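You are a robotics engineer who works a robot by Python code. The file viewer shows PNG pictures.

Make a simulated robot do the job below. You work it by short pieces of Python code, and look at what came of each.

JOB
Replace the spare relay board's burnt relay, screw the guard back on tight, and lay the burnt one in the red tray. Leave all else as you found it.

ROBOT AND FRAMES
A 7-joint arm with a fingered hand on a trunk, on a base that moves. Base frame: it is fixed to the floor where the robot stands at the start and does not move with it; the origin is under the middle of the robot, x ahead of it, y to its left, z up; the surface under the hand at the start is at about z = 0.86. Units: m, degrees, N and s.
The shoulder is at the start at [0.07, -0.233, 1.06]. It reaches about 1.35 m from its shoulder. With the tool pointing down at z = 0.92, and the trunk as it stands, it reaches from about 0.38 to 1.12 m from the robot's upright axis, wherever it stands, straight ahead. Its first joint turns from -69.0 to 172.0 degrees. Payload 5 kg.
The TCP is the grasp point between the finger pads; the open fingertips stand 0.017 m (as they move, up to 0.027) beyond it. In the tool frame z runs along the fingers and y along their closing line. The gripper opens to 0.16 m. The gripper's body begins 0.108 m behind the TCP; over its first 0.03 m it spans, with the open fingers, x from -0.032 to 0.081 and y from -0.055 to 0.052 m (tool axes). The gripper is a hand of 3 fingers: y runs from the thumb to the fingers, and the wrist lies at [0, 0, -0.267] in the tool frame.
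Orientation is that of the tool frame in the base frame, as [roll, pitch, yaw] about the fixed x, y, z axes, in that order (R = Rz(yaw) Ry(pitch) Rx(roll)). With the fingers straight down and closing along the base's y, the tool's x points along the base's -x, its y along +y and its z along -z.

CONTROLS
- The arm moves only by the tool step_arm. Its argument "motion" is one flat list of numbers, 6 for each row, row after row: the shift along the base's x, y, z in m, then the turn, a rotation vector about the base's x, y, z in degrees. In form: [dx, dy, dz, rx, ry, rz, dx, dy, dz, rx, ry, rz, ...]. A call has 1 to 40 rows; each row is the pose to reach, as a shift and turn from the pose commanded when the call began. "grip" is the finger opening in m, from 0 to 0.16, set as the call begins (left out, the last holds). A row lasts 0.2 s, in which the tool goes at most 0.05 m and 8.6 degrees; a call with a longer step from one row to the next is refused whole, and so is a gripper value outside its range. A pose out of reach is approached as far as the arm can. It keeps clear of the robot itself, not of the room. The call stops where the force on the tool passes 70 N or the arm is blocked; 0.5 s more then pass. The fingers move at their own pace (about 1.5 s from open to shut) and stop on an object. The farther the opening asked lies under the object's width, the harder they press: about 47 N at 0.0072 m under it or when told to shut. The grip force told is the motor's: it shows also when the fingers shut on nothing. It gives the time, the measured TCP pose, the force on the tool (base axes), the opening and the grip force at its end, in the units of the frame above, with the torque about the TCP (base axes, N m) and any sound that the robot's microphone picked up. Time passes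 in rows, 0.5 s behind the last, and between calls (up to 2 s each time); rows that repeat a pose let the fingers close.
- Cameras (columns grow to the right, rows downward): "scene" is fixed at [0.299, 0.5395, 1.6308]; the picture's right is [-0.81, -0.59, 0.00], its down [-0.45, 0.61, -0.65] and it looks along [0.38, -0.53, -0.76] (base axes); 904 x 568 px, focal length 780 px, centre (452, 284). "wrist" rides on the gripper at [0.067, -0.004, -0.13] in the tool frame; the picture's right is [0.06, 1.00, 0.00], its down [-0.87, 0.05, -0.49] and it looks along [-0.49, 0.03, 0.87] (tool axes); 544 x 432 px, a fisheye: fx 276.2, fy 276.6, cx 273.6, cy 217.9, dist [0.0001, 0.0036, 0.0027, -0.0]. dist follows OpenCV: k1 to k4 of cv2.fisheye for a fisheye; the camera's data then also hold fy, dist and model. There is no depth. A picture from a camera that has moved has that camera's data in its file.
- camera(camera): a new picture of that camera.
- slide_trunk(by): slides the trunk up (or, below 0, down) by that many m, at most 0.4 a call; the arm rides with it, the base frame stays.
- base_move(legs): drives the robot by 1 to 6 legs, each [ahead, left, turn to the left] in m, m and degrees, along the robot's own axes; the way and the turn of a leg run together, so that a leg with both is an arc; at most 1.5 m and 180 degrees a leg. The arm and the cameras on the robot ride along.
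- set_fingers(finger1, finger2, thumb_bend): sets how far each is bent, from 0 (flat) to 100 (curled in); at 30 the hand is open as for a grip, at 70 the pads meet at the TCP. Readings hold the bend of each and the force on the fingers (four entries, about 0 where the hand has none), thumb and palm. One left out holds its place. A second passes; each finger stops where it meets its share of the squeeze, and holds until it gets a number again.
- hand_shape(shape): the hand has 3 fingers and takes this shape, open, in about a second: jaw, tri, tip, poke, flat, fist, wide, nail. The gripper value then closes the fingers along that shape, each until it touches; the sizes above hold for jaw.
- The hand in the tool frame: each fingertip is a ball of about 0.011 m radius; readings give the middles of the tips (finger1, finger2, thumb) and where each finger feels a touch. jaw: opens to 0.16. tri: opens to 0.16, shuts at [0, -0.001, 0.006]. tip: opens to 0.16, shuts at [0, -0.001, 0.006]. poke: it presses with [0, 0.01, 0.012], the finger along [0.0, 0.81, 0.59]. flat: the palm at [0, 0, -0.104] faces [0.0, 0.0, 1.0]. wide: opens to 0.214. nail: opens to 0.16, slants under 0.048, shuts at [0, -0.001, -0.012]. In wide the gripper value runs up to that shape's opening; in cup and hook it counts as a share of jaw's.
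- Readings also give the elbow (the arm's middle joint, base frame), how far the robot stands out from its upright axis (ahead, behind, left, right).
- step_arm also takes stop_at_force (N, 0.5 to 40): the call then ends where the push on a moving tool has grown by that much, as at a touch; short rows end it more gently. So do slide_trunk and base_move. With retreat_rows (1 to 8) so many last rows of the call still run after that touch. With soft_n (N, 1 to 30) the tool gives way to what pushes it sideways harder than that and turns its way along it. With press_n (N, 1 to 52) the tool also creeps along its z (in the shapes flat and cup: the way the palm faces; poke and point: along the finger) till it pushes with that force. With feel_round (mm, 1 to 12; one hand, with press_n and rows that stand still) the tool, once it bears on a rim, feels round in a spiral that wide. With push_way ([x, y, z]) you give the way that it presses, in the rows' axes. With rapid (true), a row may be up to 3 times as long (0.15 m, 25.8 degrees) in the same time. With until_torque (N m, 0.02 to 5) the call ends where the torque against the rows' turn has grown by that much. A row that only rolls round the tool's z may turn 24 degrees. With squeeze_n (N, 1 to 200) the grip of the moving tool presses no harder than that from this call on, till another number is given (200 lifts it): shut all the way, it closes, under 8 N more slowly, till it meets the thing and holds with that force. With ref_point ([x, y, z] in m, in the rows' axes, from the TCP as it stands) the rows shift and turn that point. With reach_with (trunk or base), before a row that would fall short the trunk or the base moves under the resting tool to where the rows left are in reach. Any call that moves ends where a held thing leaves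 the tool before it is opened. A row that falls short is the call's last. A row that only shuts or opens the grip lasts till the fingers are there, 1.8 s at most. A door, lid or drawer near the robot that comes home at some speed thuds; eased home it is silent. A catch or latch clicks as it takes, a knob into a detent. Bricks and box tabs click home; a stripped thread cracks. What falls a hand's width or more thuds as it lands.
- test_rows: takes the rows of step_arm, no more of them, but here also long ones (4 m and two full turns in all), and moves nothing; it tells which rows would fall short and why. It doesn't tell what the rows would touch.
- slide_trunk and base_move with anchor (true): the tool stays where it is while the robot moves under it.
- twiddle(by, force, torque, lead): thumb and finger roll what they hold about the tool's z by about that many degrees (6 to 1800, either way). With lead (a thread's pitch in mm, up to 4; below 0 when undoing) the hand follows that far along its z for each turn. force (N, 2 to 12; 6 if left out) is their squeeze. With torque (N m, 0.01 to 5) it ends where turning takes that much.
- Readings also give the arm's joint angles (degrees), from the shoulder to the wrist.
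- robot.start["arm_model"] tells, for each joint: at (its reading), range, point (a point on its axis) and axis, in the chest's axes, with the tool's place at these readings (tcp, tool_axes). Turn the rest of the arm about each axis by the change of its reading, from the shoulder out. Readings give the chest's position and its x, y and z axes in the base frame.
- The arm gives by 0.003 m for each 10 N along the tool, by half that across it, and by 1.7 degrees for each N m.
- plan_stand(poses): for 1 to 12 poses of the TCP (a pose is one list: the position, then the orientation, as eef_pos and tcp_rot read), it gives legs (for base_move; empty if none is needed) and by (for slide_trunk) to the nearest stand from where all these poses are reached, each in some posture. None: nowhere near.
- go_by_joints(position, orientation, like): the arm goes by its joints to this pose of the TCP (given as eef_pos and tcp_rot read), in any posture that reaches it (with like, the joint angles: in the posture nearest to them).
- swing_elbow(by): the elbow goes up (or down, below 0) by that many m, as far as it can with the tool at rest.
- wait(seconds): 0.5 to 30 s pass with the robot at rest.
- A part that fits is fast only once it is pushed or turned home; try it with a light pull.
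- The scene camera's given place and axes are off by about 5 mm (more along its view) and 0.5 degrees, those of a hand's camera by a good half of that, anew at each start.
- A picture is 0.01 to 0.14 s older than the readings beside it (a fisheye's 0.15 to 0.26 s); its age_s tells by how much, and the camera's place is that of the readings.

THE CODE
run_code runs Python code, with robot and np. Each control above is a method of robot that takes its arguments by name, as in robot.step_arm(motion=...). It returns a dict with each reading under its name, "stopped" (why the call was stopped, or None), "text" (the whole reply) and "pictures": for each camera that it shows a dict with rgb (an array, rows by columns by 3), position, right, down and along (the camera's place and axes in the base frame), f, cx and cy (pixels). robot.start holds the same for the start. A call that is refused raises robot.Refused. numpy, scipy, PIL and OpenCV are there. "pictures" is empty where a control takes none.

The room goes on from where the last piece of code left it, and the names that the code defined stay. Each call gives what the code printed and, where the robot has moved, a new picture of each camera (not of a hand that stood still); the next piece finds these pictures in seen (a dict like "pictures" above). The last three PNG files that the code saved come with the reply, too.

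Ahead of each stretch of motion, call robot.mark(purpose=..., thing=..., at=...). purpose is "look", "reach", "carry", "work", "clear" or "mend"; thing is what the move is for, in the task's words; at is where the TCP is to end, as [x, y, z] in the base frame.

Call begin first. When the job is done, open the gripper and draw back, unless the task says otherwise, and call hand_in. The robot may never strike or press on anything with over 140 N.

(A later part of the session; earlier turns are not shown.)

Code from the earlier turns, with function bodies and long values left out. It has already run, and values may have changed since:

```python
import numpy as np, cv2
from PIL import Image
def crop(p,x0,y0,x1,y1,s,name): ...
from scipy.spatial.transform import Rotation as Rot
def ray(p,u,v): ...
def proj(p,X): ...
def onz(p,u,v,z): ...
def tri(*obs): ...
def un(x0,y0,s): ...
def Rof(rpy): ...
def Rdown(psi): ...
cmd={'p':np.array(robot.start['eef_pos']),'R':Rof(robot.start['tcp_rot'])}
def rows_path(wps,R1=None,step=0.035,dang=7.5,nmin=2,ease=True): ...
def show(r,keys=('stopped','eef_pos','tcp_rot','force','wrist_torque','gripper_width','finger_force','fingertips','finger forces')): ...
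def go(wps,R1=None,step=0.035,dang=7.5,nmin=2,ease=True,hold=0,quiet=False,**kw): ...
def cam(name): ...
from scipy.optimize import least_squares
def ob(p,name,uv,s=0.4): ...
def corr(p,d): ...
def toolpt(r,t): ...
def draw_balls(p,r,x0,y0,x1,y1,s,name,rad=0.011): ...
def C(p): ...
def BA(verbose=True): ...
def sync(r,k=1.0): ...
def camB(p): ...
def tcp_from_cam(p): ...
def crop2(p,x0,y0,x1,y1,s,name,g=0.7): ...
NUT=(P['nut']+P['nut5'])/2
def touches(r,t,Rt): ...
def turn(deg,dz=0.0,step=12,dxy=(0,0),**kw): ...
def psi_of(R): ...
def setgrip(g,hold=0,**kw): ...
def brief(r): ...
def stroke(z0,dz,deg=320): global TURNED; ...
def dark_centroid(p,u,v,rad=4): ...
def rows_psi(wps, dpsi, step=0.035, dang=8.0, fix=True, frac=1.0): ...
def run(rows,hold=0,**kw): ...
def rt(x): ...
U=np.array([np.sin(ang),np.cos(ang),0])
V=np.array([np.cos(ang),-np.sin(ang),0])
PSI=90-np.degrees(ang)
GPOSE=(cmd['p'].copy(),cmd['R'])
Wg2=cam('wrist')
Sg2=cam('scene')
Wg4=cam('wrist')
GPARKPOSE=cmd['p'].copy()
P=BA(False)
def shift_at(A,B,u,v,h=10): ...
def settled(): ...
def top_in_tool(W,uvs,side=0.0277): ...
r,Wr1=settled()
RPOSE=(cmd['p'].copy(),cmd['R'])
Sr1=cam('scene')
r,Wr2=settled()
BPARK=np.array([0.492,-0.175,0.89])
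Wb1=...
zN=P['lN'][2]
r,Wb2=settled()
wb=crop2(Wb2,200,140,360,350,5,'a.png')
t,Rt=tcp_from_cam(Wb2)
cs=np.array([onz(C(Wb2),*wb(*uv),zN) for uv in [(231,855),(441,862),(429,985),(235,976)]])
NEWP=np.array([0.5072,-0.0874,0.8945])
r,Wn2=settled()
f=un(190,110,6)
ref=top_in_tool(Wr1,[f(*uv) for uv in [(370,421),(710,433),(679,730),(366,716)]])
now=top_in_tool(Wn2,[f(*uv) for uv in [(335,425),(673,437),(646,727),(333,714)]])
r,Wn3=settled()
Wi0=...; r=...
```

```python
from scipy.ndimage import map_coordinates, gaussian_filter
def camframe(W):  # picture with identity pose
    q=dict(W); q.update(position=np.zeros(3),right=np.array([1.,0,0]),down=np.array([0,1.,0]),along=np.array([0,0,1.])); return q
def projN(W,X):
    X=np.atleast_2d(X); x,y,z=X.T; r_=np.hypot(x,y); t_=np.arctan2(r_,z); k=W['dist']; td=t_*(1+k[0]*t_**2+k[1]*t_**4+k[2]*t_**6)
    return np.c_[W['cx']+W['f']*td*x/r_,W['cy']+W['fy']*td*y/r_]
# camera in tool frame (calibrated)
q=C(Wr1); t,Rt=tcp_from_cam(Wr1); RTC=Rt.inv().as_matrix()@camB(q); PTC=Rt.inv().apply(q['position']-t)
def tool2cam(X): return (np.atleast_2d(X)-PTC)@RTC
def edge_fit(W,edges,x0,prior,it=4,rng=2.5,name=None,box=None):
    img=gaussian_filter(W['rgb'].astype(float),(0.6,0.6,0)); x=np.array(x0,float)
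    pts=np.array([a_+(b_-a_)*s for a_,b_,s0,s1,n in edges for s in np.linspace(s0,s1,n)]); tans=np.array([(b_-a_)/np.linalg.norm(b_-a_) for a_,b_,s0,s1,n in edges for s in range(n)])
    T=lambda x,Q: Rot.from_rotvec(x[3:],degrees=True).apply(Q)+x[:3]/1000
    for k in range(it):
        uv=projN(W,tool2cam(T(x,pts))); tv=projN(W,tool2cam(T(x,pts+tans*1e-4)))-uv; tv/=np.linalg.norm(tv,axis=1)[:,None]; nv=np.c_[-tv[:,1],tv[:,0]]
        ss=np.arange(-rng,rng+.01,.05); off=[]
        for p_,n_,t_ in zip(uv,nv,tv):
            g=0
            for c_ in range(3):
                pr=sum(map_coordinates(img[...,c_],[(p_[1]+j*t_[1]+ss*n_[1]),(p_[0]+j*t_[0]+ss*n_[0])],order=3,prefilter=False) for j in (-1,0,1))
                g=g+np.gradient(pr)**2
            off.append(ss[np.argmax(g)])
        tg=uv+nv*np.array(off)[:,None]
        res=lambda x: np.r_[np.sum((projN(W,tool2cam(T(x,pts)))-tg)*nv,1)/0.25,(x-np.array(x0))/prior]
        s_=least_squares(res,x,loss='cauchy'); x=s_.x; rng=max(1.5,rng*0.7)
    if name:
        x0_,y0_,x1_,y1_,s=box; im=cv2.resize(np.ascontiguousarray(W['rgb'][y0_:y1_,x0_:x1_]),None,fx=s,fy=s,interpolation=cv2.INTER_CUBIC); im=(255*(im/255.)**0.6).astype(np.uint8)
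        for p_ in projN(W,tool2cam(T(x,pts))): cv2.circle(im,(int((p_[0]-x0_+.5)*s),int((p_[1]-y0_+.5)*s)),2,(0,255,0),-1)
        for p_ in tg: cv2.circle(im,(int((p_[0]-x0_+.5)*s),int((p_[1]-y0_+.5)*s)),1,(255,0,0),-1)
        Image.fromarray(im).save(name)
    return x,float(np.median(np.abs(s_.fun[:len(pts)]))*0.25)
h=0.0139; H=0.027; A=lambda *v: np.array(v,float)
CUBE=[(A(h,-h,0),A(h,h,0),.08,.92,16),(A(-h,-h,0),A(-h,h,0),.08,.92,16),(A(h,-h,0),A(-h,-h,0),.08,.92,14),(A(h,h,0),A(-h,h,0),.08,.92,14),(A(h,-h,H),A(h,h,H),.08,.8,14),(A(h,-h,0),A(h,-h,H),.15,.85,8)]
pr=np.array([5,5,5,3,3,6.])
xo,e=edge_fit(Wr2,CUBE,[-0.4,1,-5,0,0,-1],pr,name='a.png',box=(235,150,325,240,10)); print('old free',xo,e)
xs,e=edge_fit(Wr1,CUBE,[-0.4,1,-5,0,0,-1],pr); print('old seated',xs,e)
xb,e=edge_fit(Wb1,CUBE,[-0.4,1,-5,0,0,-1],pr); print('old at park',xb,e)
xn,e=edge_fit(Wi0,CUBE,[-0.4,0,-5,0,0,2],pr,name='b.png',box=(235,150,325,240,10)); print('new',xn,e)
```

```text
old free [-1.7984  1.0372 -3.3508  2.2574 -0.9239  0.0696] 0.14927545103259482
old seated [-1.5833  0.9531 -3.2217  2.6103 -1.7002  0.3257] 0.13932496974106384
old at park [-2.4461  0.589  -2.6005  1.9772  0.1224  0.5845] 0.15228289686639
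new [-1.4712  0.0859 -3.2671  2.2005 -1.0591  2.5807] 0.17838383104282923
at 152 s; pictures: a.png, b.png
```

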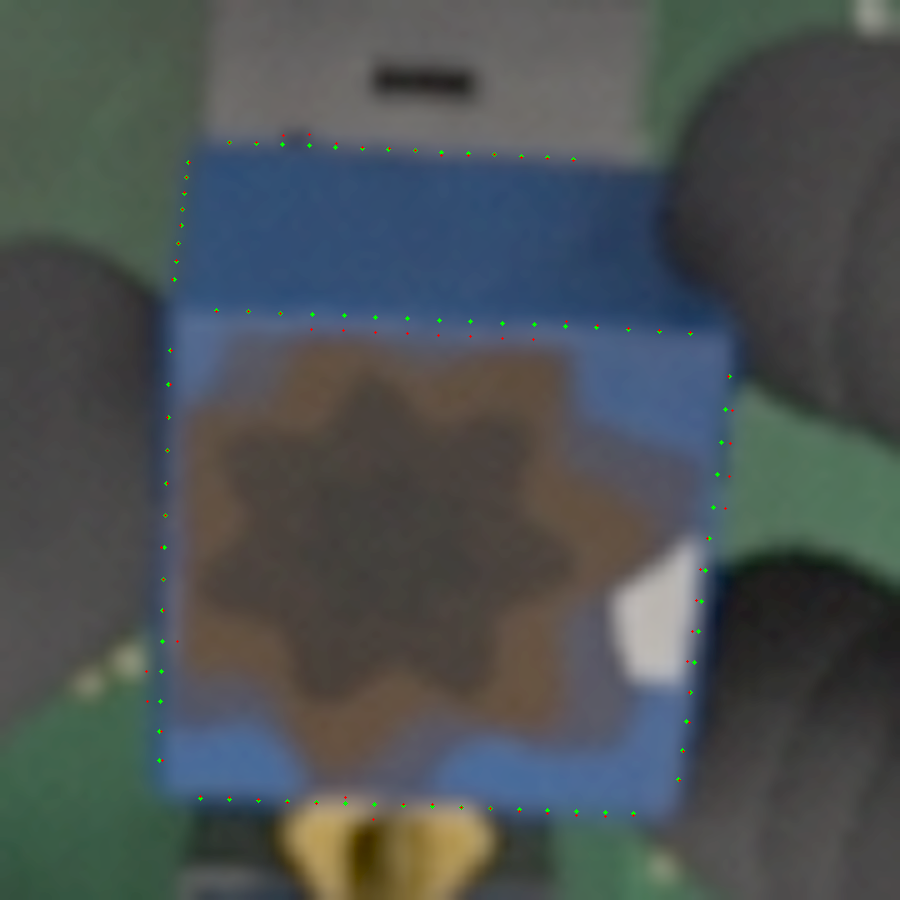

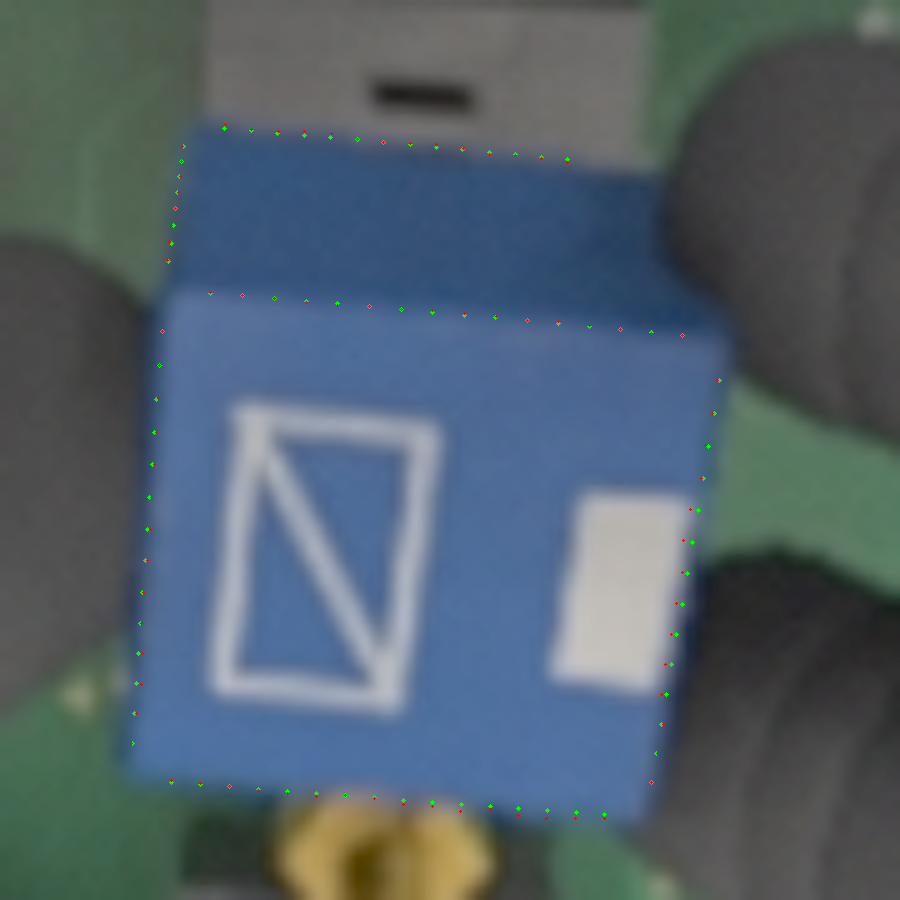

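```python
tgt=RPOSE[0]+0.0005*U-0.0009*V; tgt[2]=0.9165
r=go([tgt],Rdown(PSI+2.6),step=0.006,stop_at_force=4,quiet=True); brief(r)
r,Wi1=settled(); print(tcp_from_cam(Wi1)[0],cmd['p'])
xn,e=edge_fit(Wi1,CUBE,xn,pr); print('new',xn,e)
# camera pose relative to the board, by tracking board features from a reference picture
def gray(W): return cv2.cvtColor(W['rgb'],cv2.COLOR_RGB2GRAY).astype(np.float32)
def rays(W,uv):
    x=(uv[:,0]-W['cx'])/W['f']; y=(uv[:,1]-W['cy'])/W['fy']; td=np.hypot(x,y); k=W['dist']; t_=td.copy()
    for _ in range(8): t_=td/(1+k[0]*t_**2+k[1]*t_**4+k[2]*t_**6)
    s=np.sin(t_)/np.maximum(td,1e-9); return np.c_[x*s,y*s,np.cos(t_)]
def patch(W,Rc,pc,X,half,res=0.00025):
    g=np.arange(-half,half+1e-9,res); aa,bb=np.meshgrid(g,g); Q=X+aa.reshape(-1,1)*U+bb.reshape(-1,1)*V
    uv=projN(W,(Q-pc)@Rc).astype(np.float32); n=len(g)
    ok=(uv.min(0)>2).all() and uv[:,0].max()<541 and uv[:,1].max()<429
    return cv2.remap(gray(W),uv[:,0].reshape(n,n),uv[:,1].reshape(n,n),cv2.INTER_CUBIC),ok
def peak(res):
    _,mx,_,(i,j)=cv2.minMaxLoc(res)
    if 0<i<res.shape[1]-1 and 0<j<res.shape[0]-1:
        di=.5*(res[j,i-1]-res[j,i+1])/(res[j,i-1]-2*mx+res[j,i+1]); dj=.5*(res[j-1,i]-res[j+1,i])/(res[j-1,i]-2*mx+res[j+1,i])
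        return i+di,j+dj,mx
    return i,j,0
def locate(Wref,poseref,W,feats,pose0=None,verbose=True):
    q=C(W); Rc,pc=pose0 or (camB(q),q['position']); Rc0,pc0=Rc,pc
    for it in range(3):
        Xs=[];uvs=[];nm=[]
        for n,(X,half) in feats.items():
            T,ok1=patch(Wref,*poseref,X,half); I,ok2=patch(W,Rc,pc,X,half+0.003)
            if not(ok1 and ok2): continue
            i,j,mx=peak(cv2.matchTemplate(I,T,cv2.TM_CCOEFF_NORMED))
            if mx<0.8: continue
            Y=X+(i*0.00025-0.003)*U+(j*0.00025-0.003)*V; Xs.append(X); uvs.append(projN(W,(Y-pc)@Rc)[0]); nm.append(n)
        Xs=np.array(Xs); uvs=np.array(uvs)
        def res(x):
            R_=Rot.from_rotvec(x[3:],degrees=True).as_matrix()@Rc0; return np.r_[((projN(W,(Xs-pc0-x[:3]/1000)@R_)-uvs)/0.12).ravel(),x[:3]/1.5,x[3:]/0.25]
        s_=least_squares(res,np.zeros(6),loss='soft_l1'); Rc=Rot.from_rotvec(s_.x[3:],degrees=True).as_matrix()@Rc0; pc=pc0+s_.x[:3]/1000
    if verbose: print('locate',len(nm),nm,s_.x,'rms px',round(float(np.sqrt(np.mean(s_.fun[:-6]**2)))*0.12,2))
    return Rc,pc
def toolpose(pose): Rt_=pose[0]@RTC.T; return Rt_,pose[1]-Rt_@PTC
FE={n:(P[n],0.004) for n in ['sFR','sNR','sFL','sNL']}
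FE.update({n:(P[n],0.008) for n in ['l4','l2','l1']}); FE.update({n:(P[n],0.005) for n in ['m4','m2','m1']})
FE.update({'t4':((P['t4a']+P['t4b'])/2,0.008),'t2':((P['t2a']+P['t2b'])/2,0.008),'t1':((P['t1a']+P['t1b'])/2,0.008)})
q=C(Wr1); poseR1=(camB(q),q['position'])
def relay_world(pose,x):
    Rt_,t_=toolpose(pose); Rr=Rot.from_rotvec(x[3:],degrees=True).as_matrix(); tip=t_+Rt_@(x[:3]/1000+Rr@[0,0,0.0375]); top=t_+Rt_@(x[:3]/1000)
    ax=Rt_@Rr@[-1,0,0]; return np.array([(top-NUT)@U,(top-NUT)@V,top[2]])*1000,np.array([(tip-NUT)@U,(tip-NUT)@V,tip[2]])*1000,round(np.degrees(np.arctan2(ax@V,ax@U)),2)
print('seated old',relay_world(poseR1,xs)); print('with free fit',relay_world(poseR1,xo))
for nme,W,x in (('Wr2',Wr2,xo),('Wi1',Wi1,xn)): print(nme,relay_world(locate(Wr1,poseR1,W,FE),x))
crop2(Wi1,190,70,370,290,5,'a.png')
```

```text
None [0.575, 0.1165, 0.9177] [179.7, -0.1, -98.0] F [0.0, -0.2, -1.0] T [0.01, 0.01, 0.02] w 0.0241 24.5 [11.1, 11.5, 0.0, 0.0, 22.9, 0.1] [[0.0121, 0.0152, 0.0057], [-0.0154, 0.0133, 0.0055], [0.0001, -0.0141, 0.004]] None
[0.5761 0.1201 0.9159] [0.5755 0.1182 0.9165]
new [-1.2052  0.0861 -3.8393  2.2916 -1.052   2.8817] 0.195483466944102
seated old (array([-35.669 ,   0.5615, 905.5258]), array([-34.7397,   2.1543, 868.0712]), np.float64(0.47))
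with free fit (array([-35.453 ,   0.4785, 905.6543]), array([-35.0268,   1.8362, 868.1813]), np.float64(0.24))
locate 13 ['sFR', 'sNR', 'sFL', 'sNL', 'l4', 'l2', 'l1', 'm4', 'm2', 'm1', 't4', 't2', 't1'] [-1.0492  0.5841  1.5539 -0.0656  0.0039 -0.0295] rms px 0.16
Wr2 (array([-35.8417,   0.1527, 938.285 ]), array([-35.3709,   1.6014, 900.816 ]), np.float64(0.34))
locate 13 ['sFR', 'sNR', 'sFL', 'sNL', 'l4', 'l2', 'l1', 'm4', 'm2', 'm1', 't4', 't2', 't1'] [-0.3258 -1.1158  0.5218 -0.097  -0.1062  0.012 ] rms px 0.08
Wi1 (array([-36.1392,   0.5527, 920.179 ]), array([-35.5521,   1.8794, 882.7071]), np.float64(0.63))
at 153 s; pictures: scene, wrist, a.png
```

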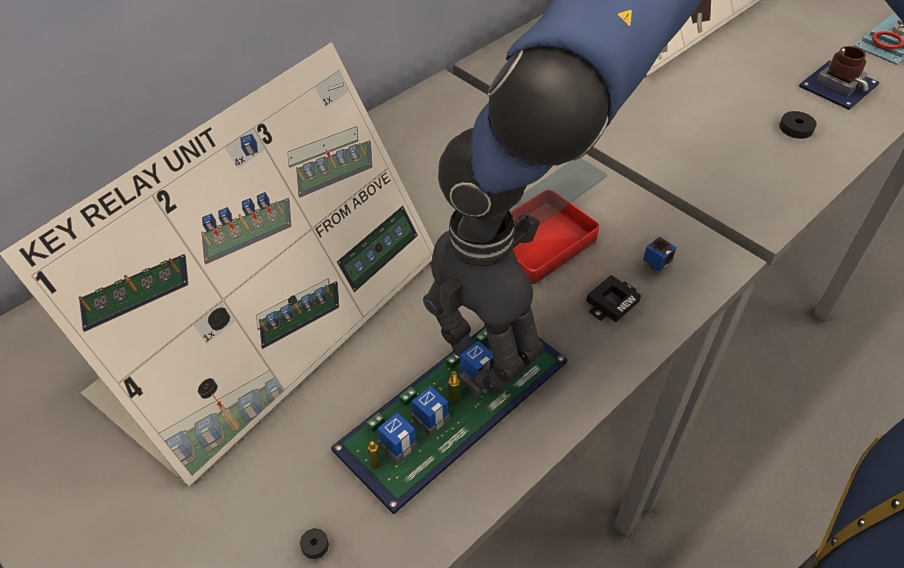

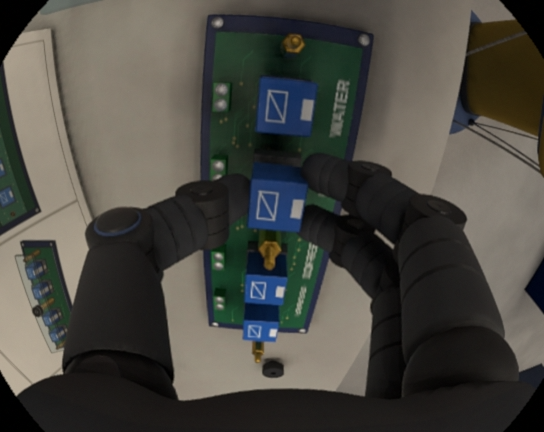

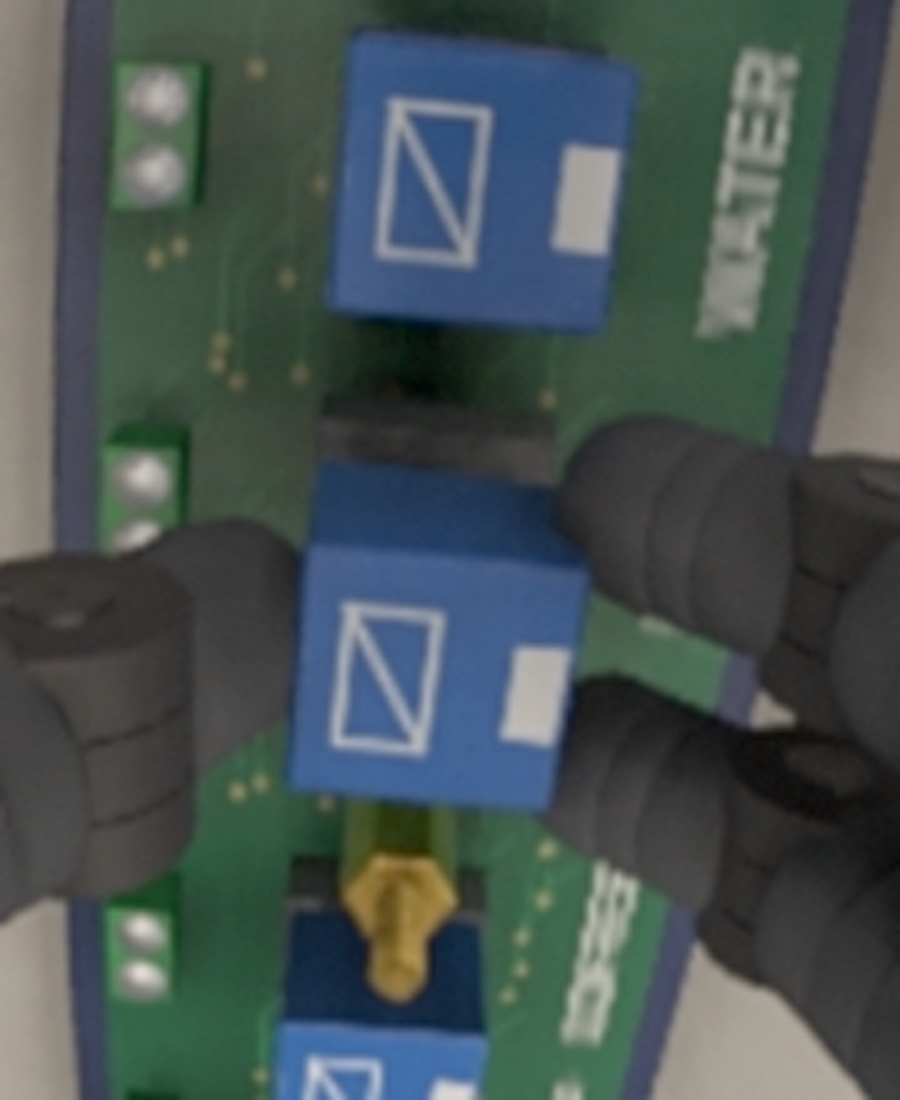

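```python
robot.mark(purpose='work',thing='new relay',at=[float(cmd['p'][0]),float(cmd['p'][1]),0.902])
pI=cmd['p']+0.0004*U; RI=cmd['R']
r=go([[pI[0],pI[1],0.9145],[pI[0],pI[1],0.902]],step=0.0015,ease=False,stop_at_force=6,quiet=True); brief(r); print(r['text'].splitlines()[-2:])
r,Wi2=settled(); brief(r)
x,e=edge_fit(Wi2,CUBE,xn,pr); print('new',x,e); print(relay_world(locate(Wr1,poseR1,Wi2,FE),x))
crop2(Wi2,190,70,370,290,5,'a.png'); crop2(cam('scene'),420,310,540,410,9,'b.png')
```

```text
stopped in row 10: the force on the tool changed by as much as was asked; the commanded pose now lies on the row's line, as far along as the tool got [0.5762, 0.1194, 0.9067] [179.7, -0.2, -98.0] F [0.1, -2.4, -2.1] T [-0.07, 0.04, -0.03] w 0.0246 35.3 [17.6, 15.5, 0.1, 0.0, 33.3, 0.0] [[0.0116, 0.0147, 0.0052], [-0.0155, 0.0127, 0.0059], [-0.0003, -0.0137, 0.0044]] None
['chest axes: [[1.0, 0.0, -0.0042], [0.0, 1.0, 0.0019], [0.0042, -0.0019, 1.0]]', "stopped in row 10: the force on the tool changed by as much as was asked; the commanded pose now lies on the row's line, as far along as the tool got"]
None [0.5762, 0.1194, 0.9067] [179.7, -0.2, -98.0] F [0.04, -2.26, -1.87] T [-0.06, 0.04, -0.04] w 0.0246 35.2 [17.5, 15.5, 0.0, 0.0, 33.4, 0.1] [[0.0117, 0.0151, 0.0052], [-0.0153, 0.0133, 0.0061], [0.0002, -0.0138, 0.0039]] None
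new [-1.288   0.4875 -4.4463  3.803   0.3293  3.5121] 0.20403859354595713
locate 13 ['sFR', 'sNR', 'sFL', 'sNL', 'l4', 'l2', 'l1', 'm4', 'm2', 'm1', 't4', 't2', 't1'] [-0.209   0.0996  0.6474 -0.0567 -0.1075 -0.0542] rms px 0.09
(array([-34.9569,   0.0135, 911.3091]), array([-35.3291,   2.3558, 873.8841]), np.float64(1.31))
at 156 s; pictures: scene, wrist, a.png, b.png
```

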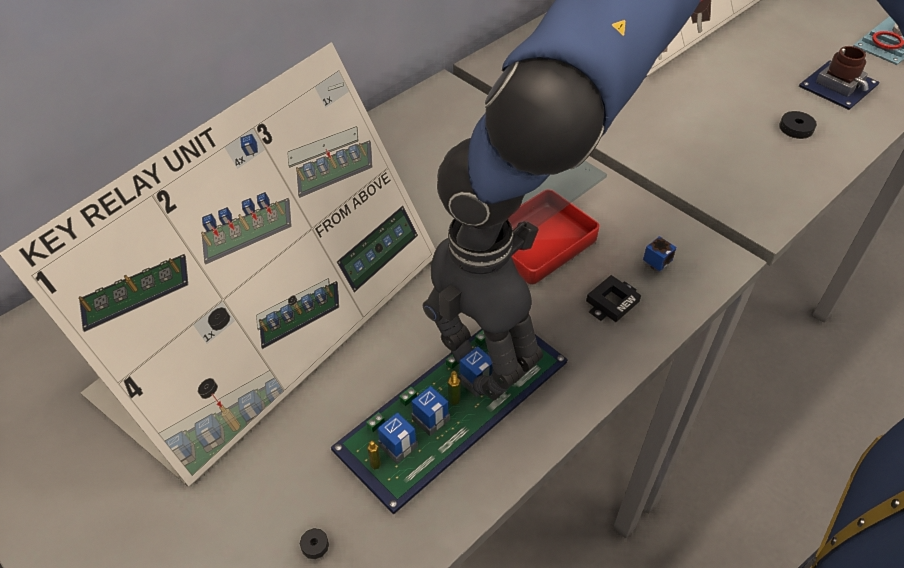

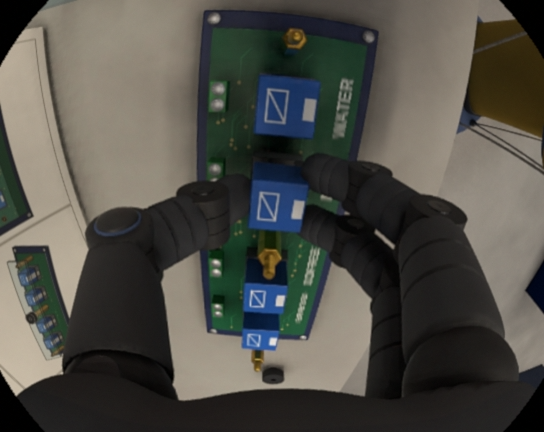

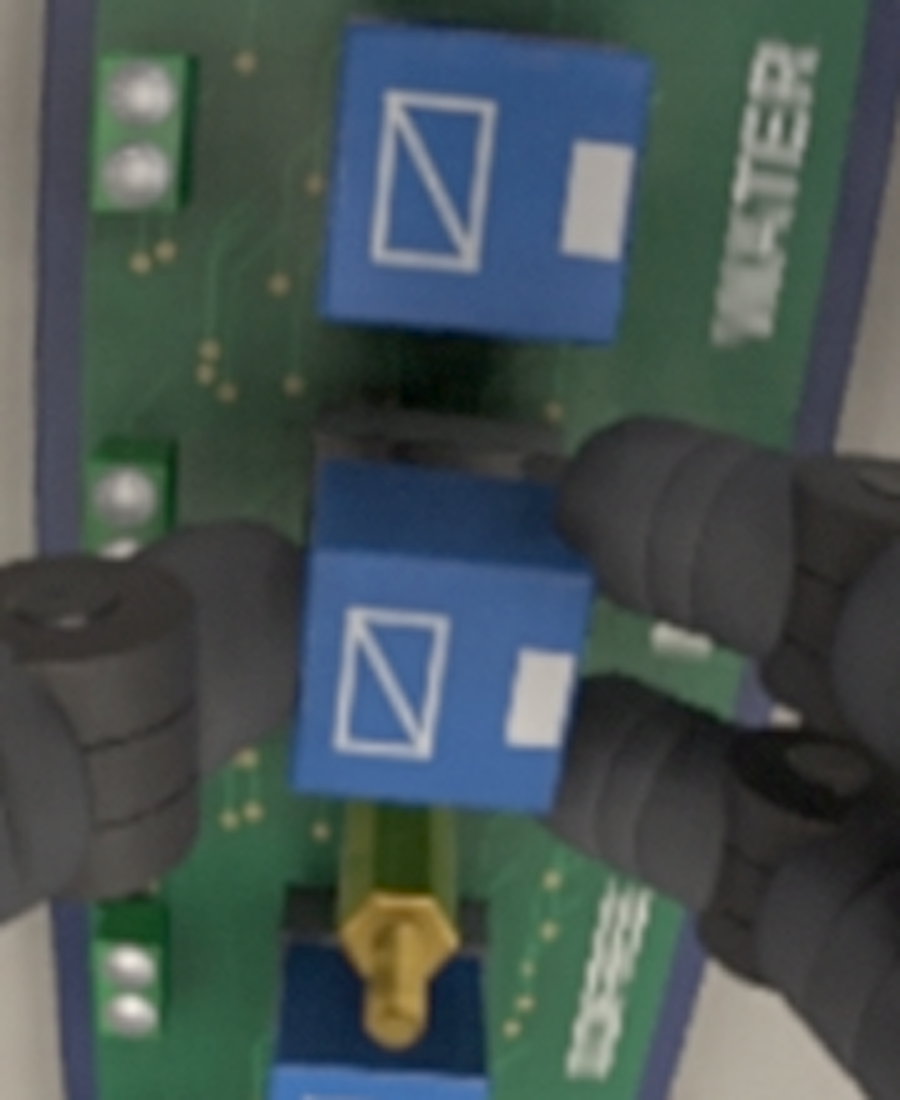

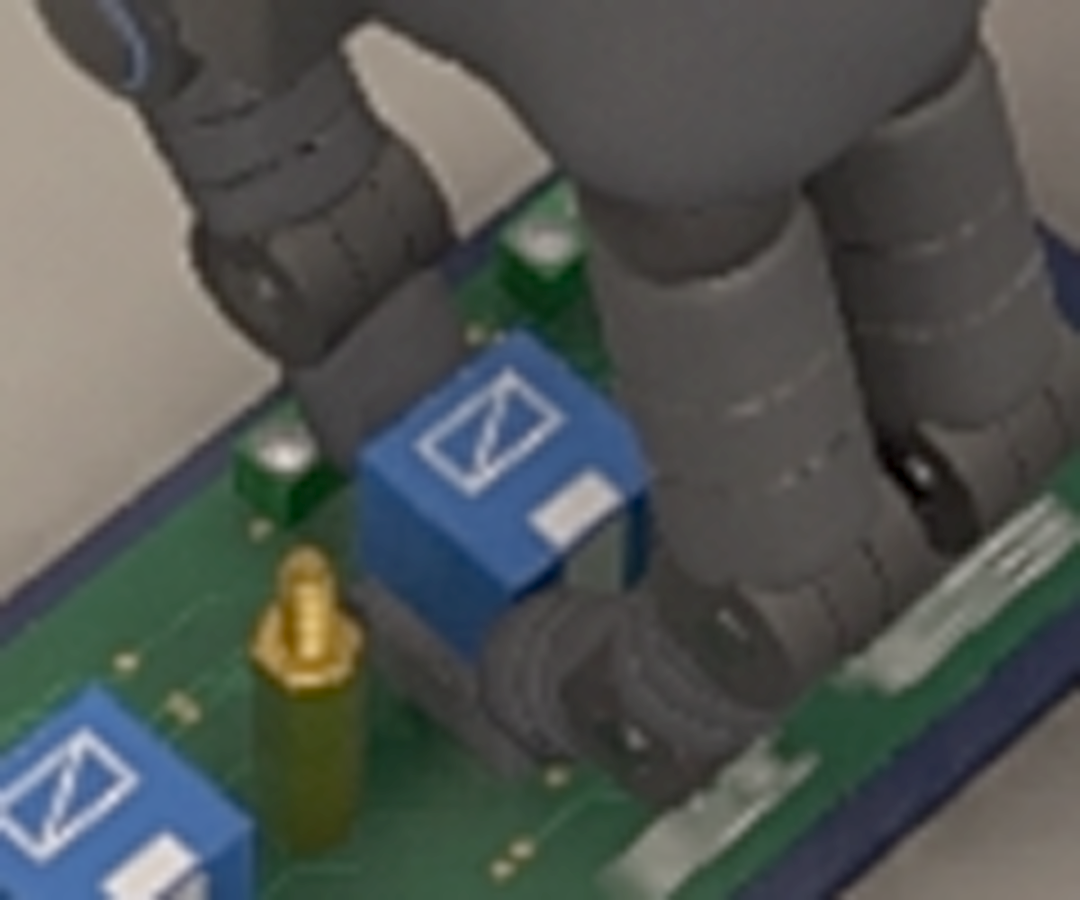

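```python
cmd['p']=np.array([pI[0],pI[1],0.9065]); cmd['R']=RI
r=go([cmd['p']+[0,-0.0003,-0.012]],step=0.0015,ease=False,stop_at_force=27,quiet=True); brief(r); print(r['text'].splitlines()[-3:])
r,Wi3=settled(); brief(r)
x,e=edge_fit(Wi3,CUBE,x,pr); print('new',x,e); print(relay_world(locate(Wr1,poseR1,Wi3,FE),x))
crop2(Wi3,190,70,370,290,5,'a.png'); Si3=cam('scene'); crop2(np.hstack([Sr1['rgb'][335:405,440:520],Si3['rgb'][335:405,440:520]]),0,0,160,70,10,'b.png')
```

```text
None [0.5756, 0.1192, 0.9014] [179.7, 0.0, -98.1] F [-0.1, -5.6, 15.2] T [0.01, 0.09, 0.01] w 0.0247 34.5 [18.3, 18.0, 0.1, 0.0, 36.8, 0.1] [[0.012, 0.0152, 0.0046], [-0.0152, 0.0135, 0.0055], [-0.0009, -0.0142, 0.0038]] None
['chest position: [0.004, -0.0012, 1.0577]', 'chest axes: [[1.0, 0.0, -0.0032], [0.0001, 1.0, 0.0023], [0.0032, -0.0023, 1.0]]', 'heard: snap']
None [0.5756, 0.1192, 0.9014] [179.7, 0.0, -98.1] F [-0.46, -5.28, 15.43] T [-0.01, 0.06, -0.01] w 0.0247 34.8 [18.4, 18.2, 0.1, 0.0, 36.7, 0.0] [[0.011, 0.0157, 0.0048], [-0.015, 0.0135, 0.0051], [-0.0013, -0.0139, 0.0026]] None
new [-1.2792  0.3464 -4.7824  4.1783 -0.965   4.033 ] 0.143303722897393
locate 13 ['sFR', 'sNR', 'sFL', 'sNL', 'l4', 'l2', 'l1', 'm4', 'm2', 'm1', 't4', 't2', 't1'] [-0.6997  0.7165  0.6797 -0.0194  0.016  -0.0047] rms px 0.07
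(array([-35.4034,   0.5541, 905.6687]), array([-34.8443,   3.0453, 868.2557]), np.float64(1.83))
at 159 s; pictures: scene, wrist, a.png, b.png
```

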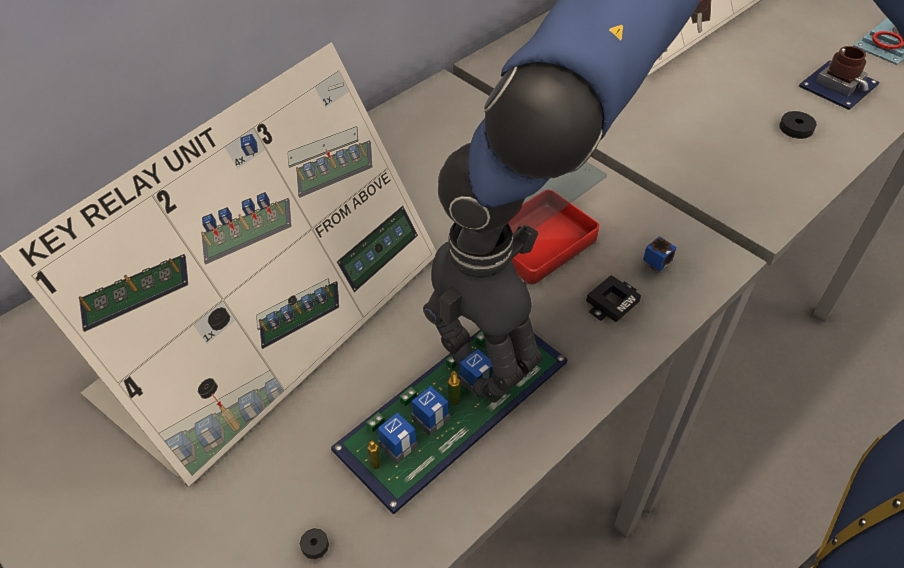

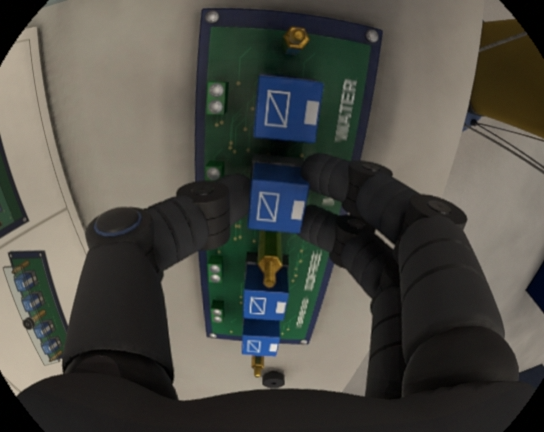

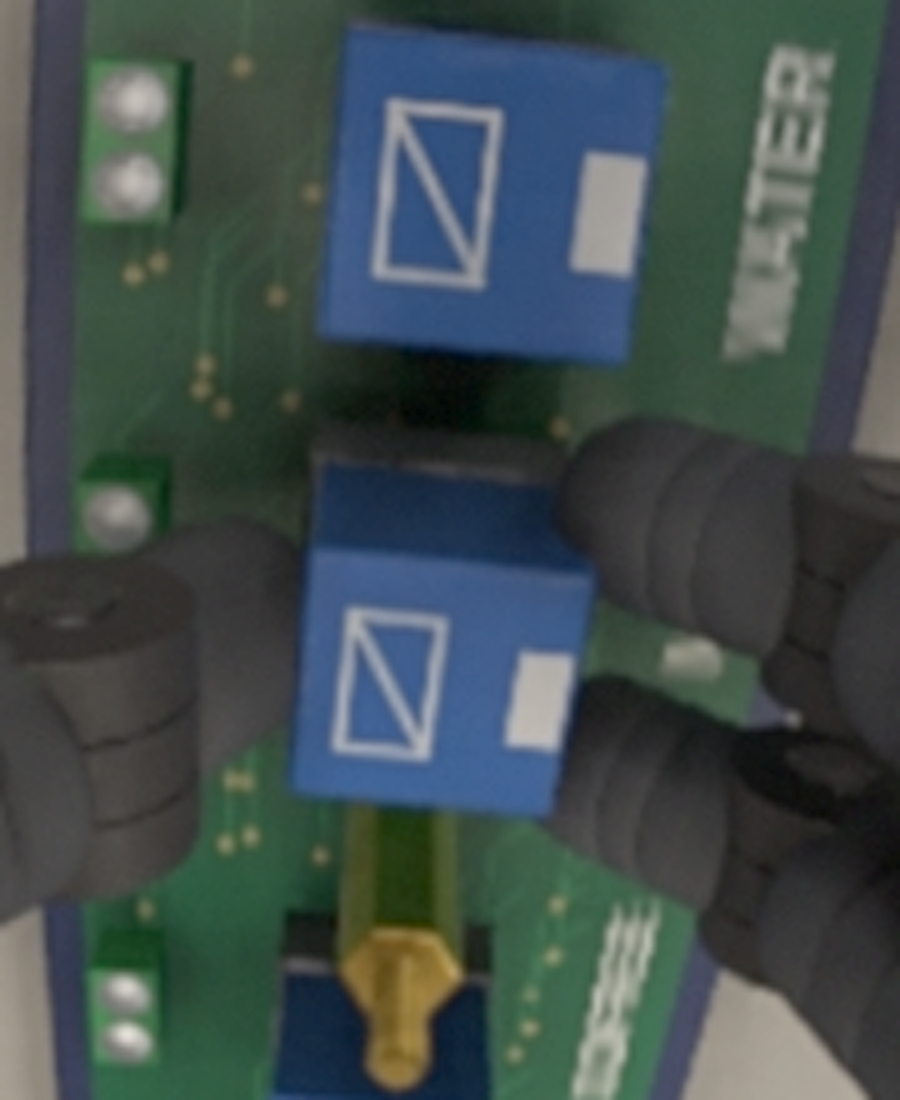

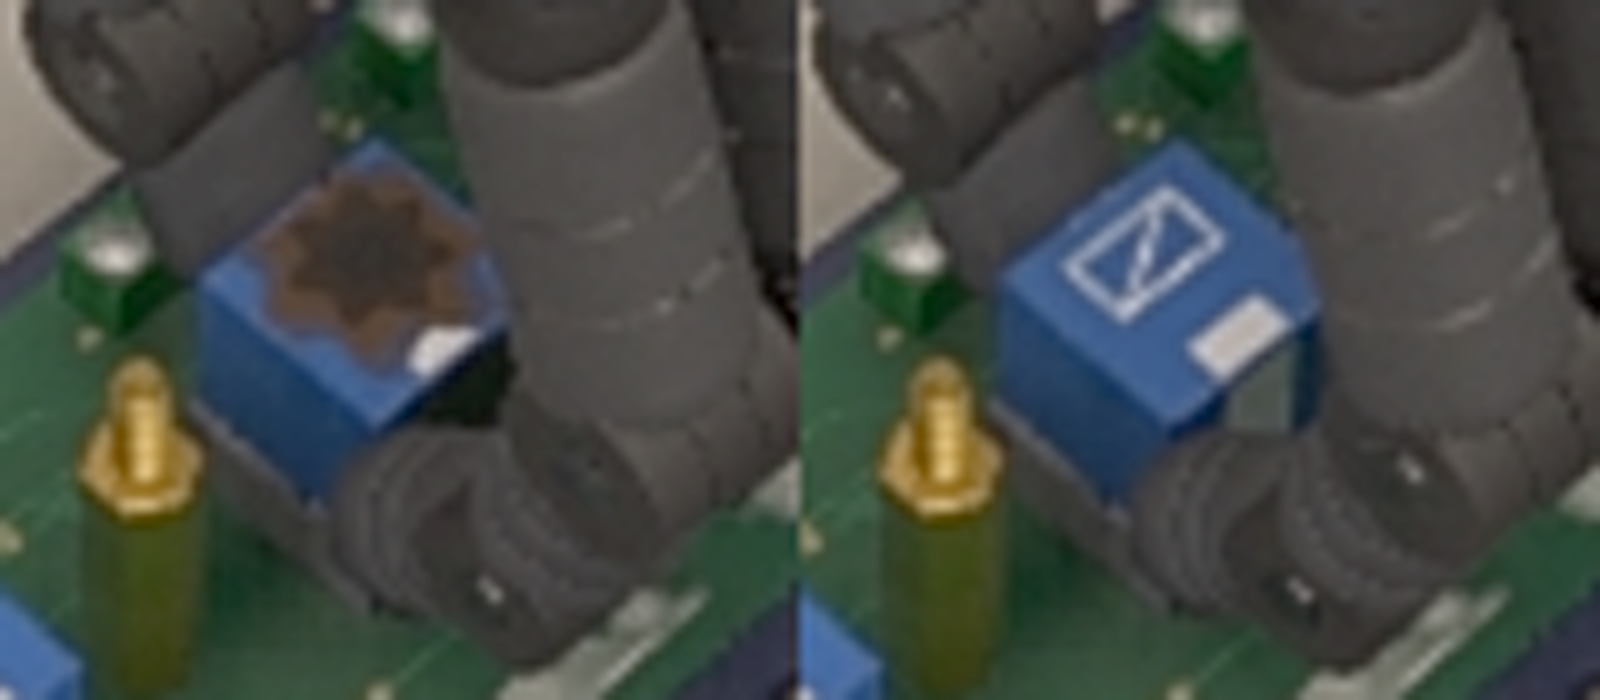

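```python
print(cmd['p'])
r=go([[cmd['p'][0],cmd['p'][1],0.9035]],step=0.003,hold=2,quiet=True); brief(r); print(r['text'].splitlines()[-1])
r,Wi4=settled(); brief(r)
x,e=edge_fit(Wi4,CUBE,x,pr); print(relay_world(locate(Wr1,poseR1,Wi4,FE),x))
```

```text
[0.5756 0.1183 0.8945]
None [0.5755, 0.12, 0.9018] [179.6, -0.1, -98.0] F [-0.2, -2.1, -8.23] T [-0.03, 0.01, -0.01] w 0.0241 34.7 [15.8, 16.1, 0.0, 0.0, 31.5, 0.0] [[0.0119, 0.0155, 0.0048], [-0.015, 0.0131, 0.0061], [-0.0003, -0.0131, 0.0044]] None
chest axes: [[1.0, 0.0, -0.0046], [0.0, 1.0, 0.0018], [0.0046, -0.0018, 1.0]]
None [0.5755, 0.12, 0.9019] [179.7, -0.1, -97.9] F [-0.38, -1.9, -8.76] T [0.0, 0.02, 0.0] w 0.0241 34.5 [15.7, 15.9, 0.1, 0.0, 31.3, 0.0] [[0.0116, 0.0156, 0.0049], [-0.0149, 0.0131, 0.0071], [-0.0014, -0.0137, 0.004]] None
locate 13 ['sFR', 'sNR', 'sFL', 'sNL', 'l4', 'l2', 'l1', 'm4', 'm2', 'm1', 't4', 't2', 't1'] [ 0.1374  0.5935  0.4677 -0.0577 -0.0452  0.0763] rms px 0.08
(array([-35.3323,   0.3767, 905.7274]), array([-34.8468,   2.7575, 868.3062]), np.float64(1.69))
at 161 s; pictures: scene, wrist
```

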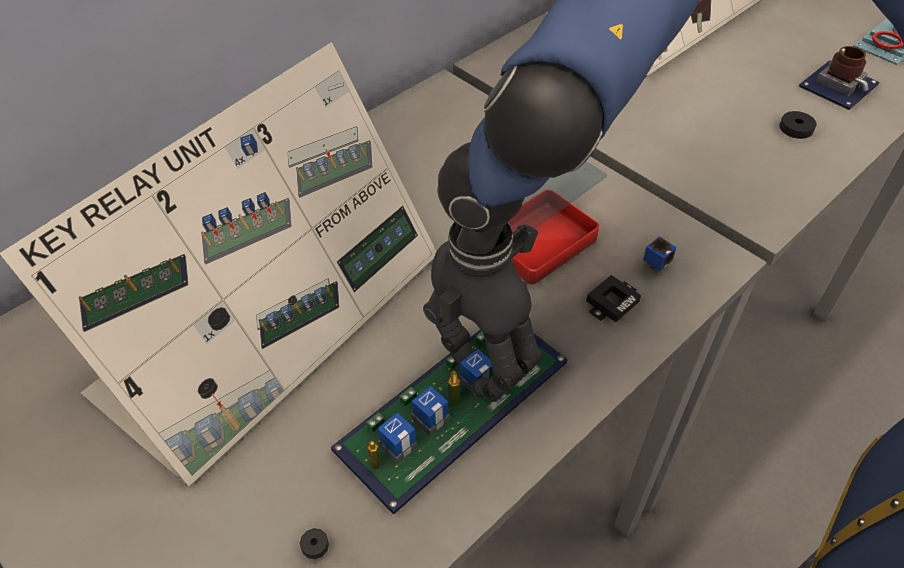

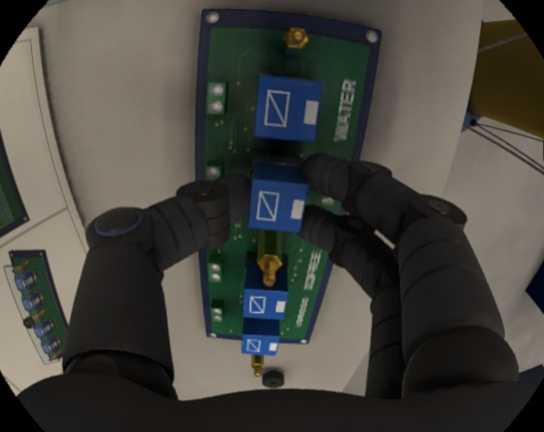

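```python
robot.mark(purpose='clear',thing='new relay',at=[float(cmd['p'][0]),float(cmd['p'][1]),0.94])
r=go([[cmd['p'][0],cmd['p'][1],0.9005]],nmin=1,hold=4,grip=0.064,quiet=True); brief(r)
robot.mark(purpose='reach',thing='guard',at=[float(x) for x in GPARKPOSE])
g=GPARKPOSE
r=go([[cmd['p'][0],cmd['p'][1],0.98],[g[0],g[1],0.98],[g[0],g[1],0.915]],Rdown(PSI),quiet=True); brief(r)
r=go([g],step=0.008,stop_at_force=4,quiet=True); brief(r)
r,Wg6=settled(); print(tcp_from_cam(Wg6)[0],cmd['p']); S=cam('scene')
crop2(np.hstack([Wg4['rgb'][0:360,190:390],Wg6['rgb'][0:360,190:390]]),0,0,400,360,3,'a.png'); crop2(S,420,310,560,420,8,'b.png')
```

```text
None [0.5745, 0.1188, 0.9021] [179.7, -0.1, -97.9] F [0.22, 0.44, 0.1] T [-0.01, -0.02, 0.01] w 0.064 0.0 [0.1, 0.0, 0.0, 0.0, 0.1, 0.0] None None
None [0.6627, -0.1376, 0.9155] [-179.9, -0.3, -100.2] F [0.3, -0.2, -0.2] T [-0.03, -0.02, 0.03] w 0.0639 0.1 [0.0, 0.1, 0.1, 0.1, 0.0, 0.1] None None
None [0.6626, -0.1363, 0.8979] [-179.9, -0.2, -100.2] F [0.3, -0.7, -0.1] T [0.02, 0.02, -0.02] w 0.0639 0.0 [0.0, 0.0, 0.1, 0.0, 0.1, 0.1] None None
[ 0.6631 -0.1368  0.8981] [ 0.6638 -0.138   0.8967]
at 167 s; pictures: scene, wrist, a.png, b.png
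```

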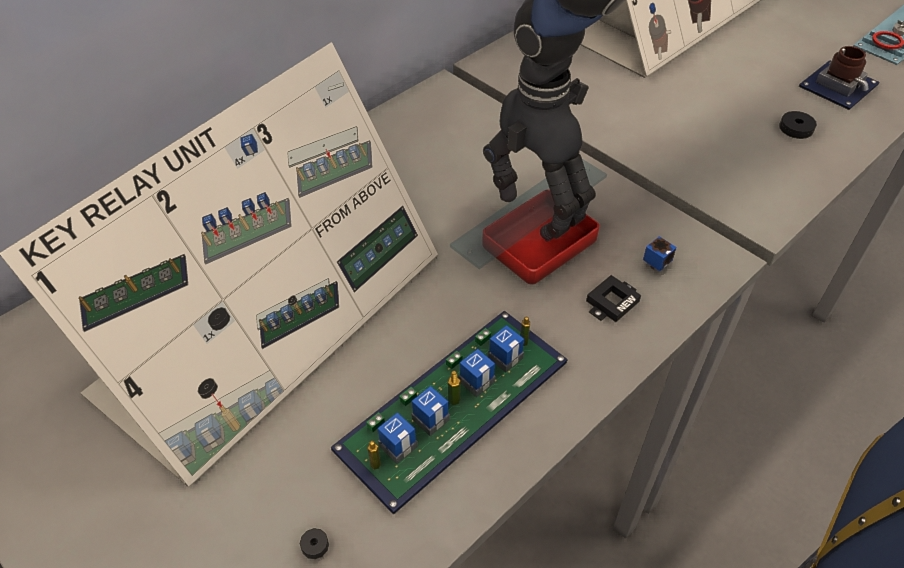

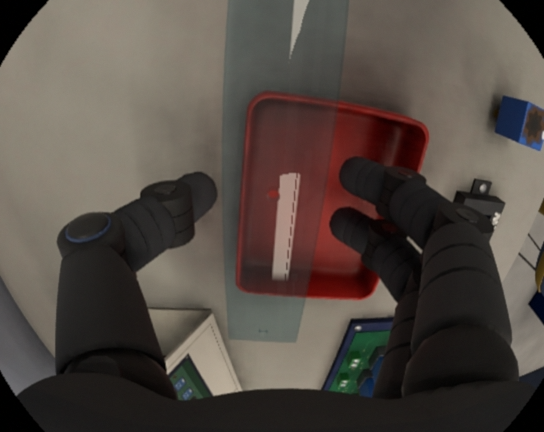

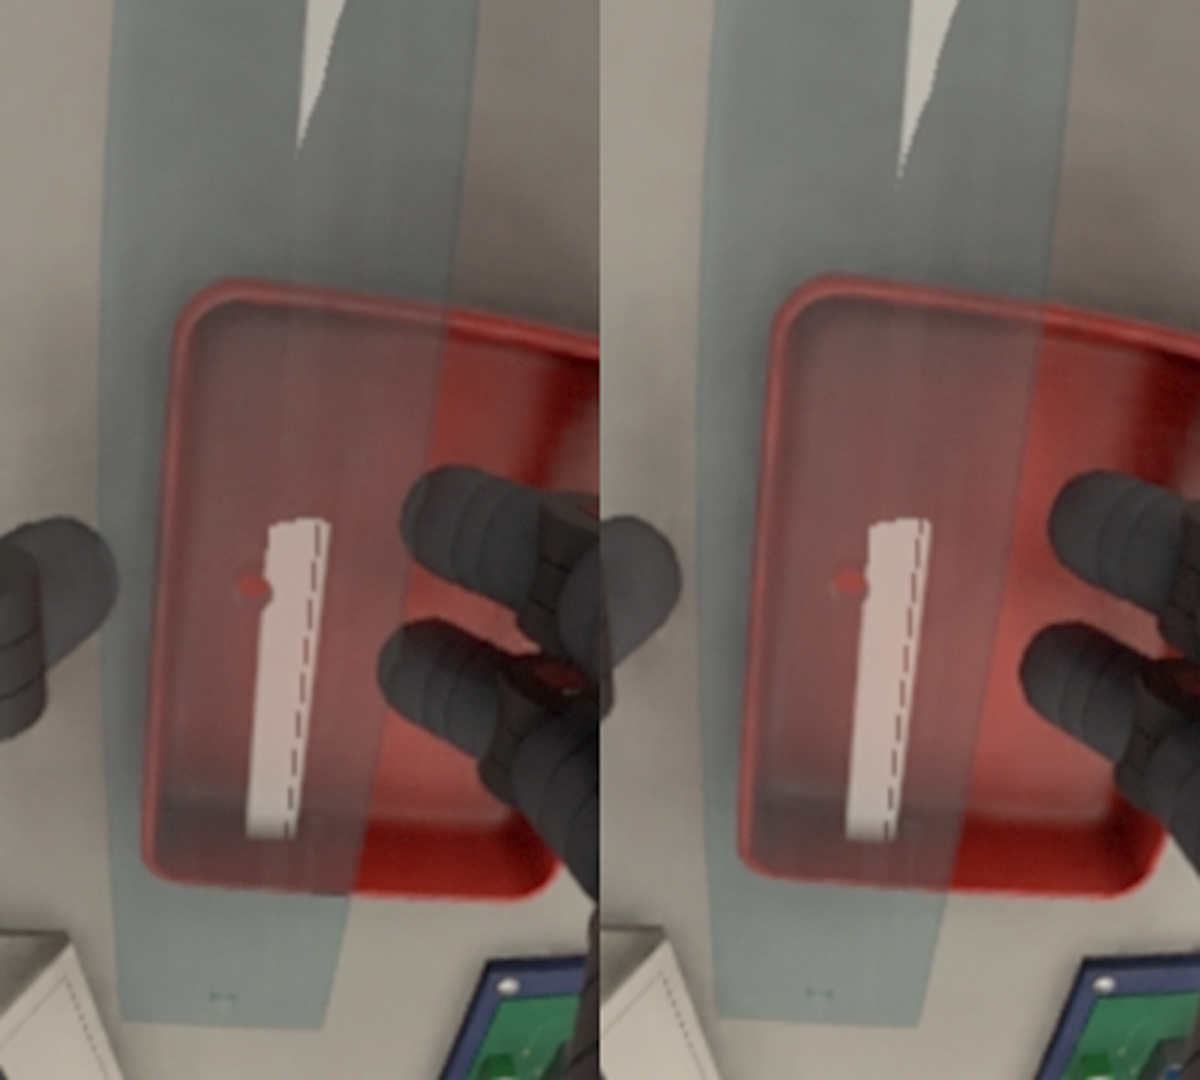

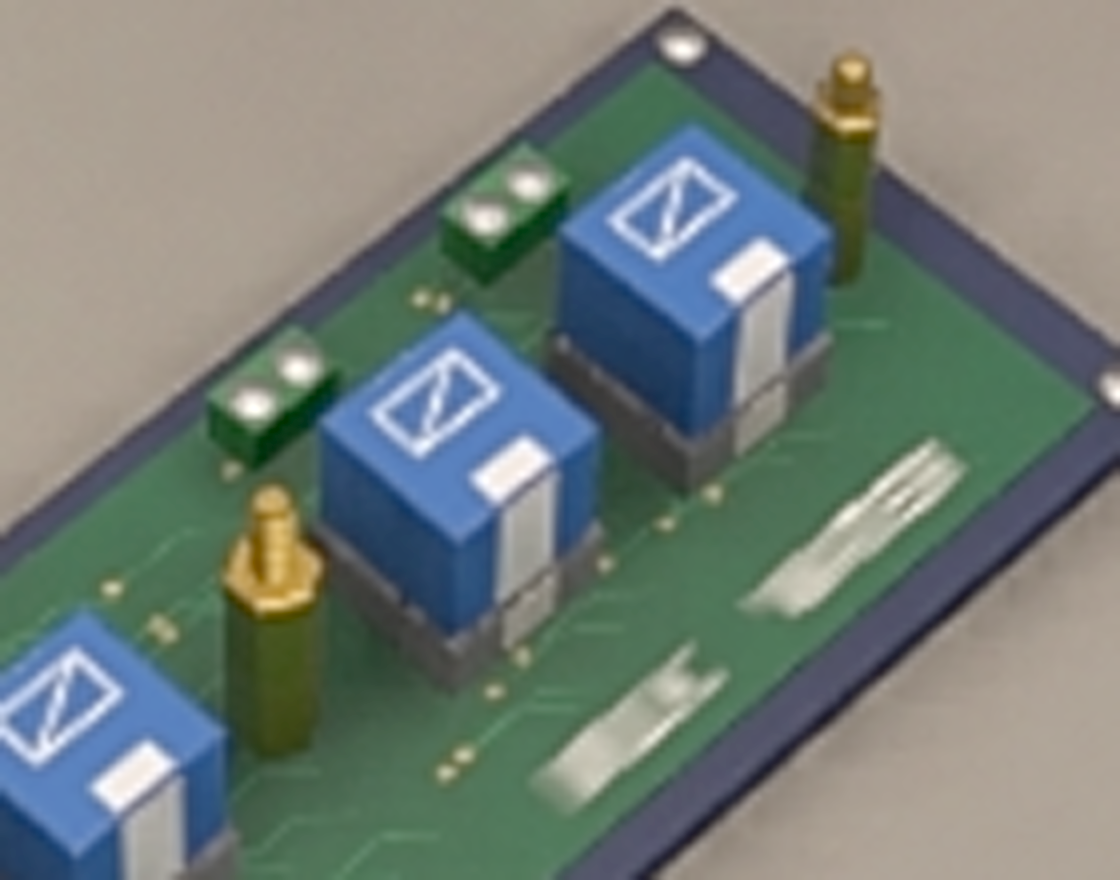

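```python
r=go([cmd['p']+[0,0,-0.001]+0.0004*V-0.0003*U],nmin=1,hold=8,grip=0.0,squeeze_n=20,quiet=True); brief(r)
if min(r['finger forces'][0],r['finger forces'][1])>4:
    robot.mark(purpose='carry',thing='guard',at=[float(x) for x in GPOSE[0]])
    r=go([cmd['p']+[0,0,0.018]],step=0.008,stop_at_force=6,quiet=True); brief(r)
    if not r['stopped']:
        g=GPOSE[0]
        r=go([[cmd['p'][0],cmd['p'][1],0.975],[g[0],g[1],0.975],[g[0],g[1],0.943]],Rdown(PSI),step=0.03,quiet=True); brief(r)
        r,Wg7=settled(); print(tcp_from_cam(Wg7)[0],cmd['p']); Sg7=cam('scene')
        crop2(np.hstack([Wg2['rgb'][150:360,210:330],Wg7['rgb'][150:360,210:330]]),0,0,240,210,6,'a.png')
        crop2(np.vstack([Sg2['rgb'][275:460,335:565],Sg7['rgb'][275:460,335:565]]),0,0,230,370,4,'b.png')
```

```text
None [0.6648, -0.1376, 0.8981] [-179.9, -0.2, -100.2] F [0.09, 0.05, 0.15] T [0.03, -0.04, 0.0] w 0.0495 20.3 [8.8, 9.7, 0.0, 0.1, 18.6, 0.0] [[0.0152, 0.0271, 0.0066], [-0.0156, 0.0269, 0.0059], [-0.0002, -0.0272, 0.0033]] None
None [0.6627, -0.1383, 0.9152] [-179.9, -0.2, -100.2] F [0.6, 0.9, -1.5] T [0.0, 0.0, -0.01] w 0.0495 20.2 [8.8, 9.7, 0.0, 0.1, 18.5, 0.1] [[0.0156, 0.0272, 0.0061], [-0.0149, 0.026, 0.0059], [0.0005, -0.0276, 0.004]] None
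None [0.5791, 0.1554, 0.9451] [-179.9, -0.3, -100.2] F [0.5, 0.4, -1.4] T [-0.02, 0.01, 0.02] w 0.0494 19.5 [8.6, 9.6, 0.0, 0.0, 18.4, 0.0] [[0.0149, 0.0266, 0.0054], [-0.0155, 0.0266, 0.0058], [-0.0001, -0.0272, 0.0038]] None
[0.581  0.1567 0.9428] [0.582  0.1557 0.943 ]
at 175 s; pictures: scene, wrist, a.png, b.png
```

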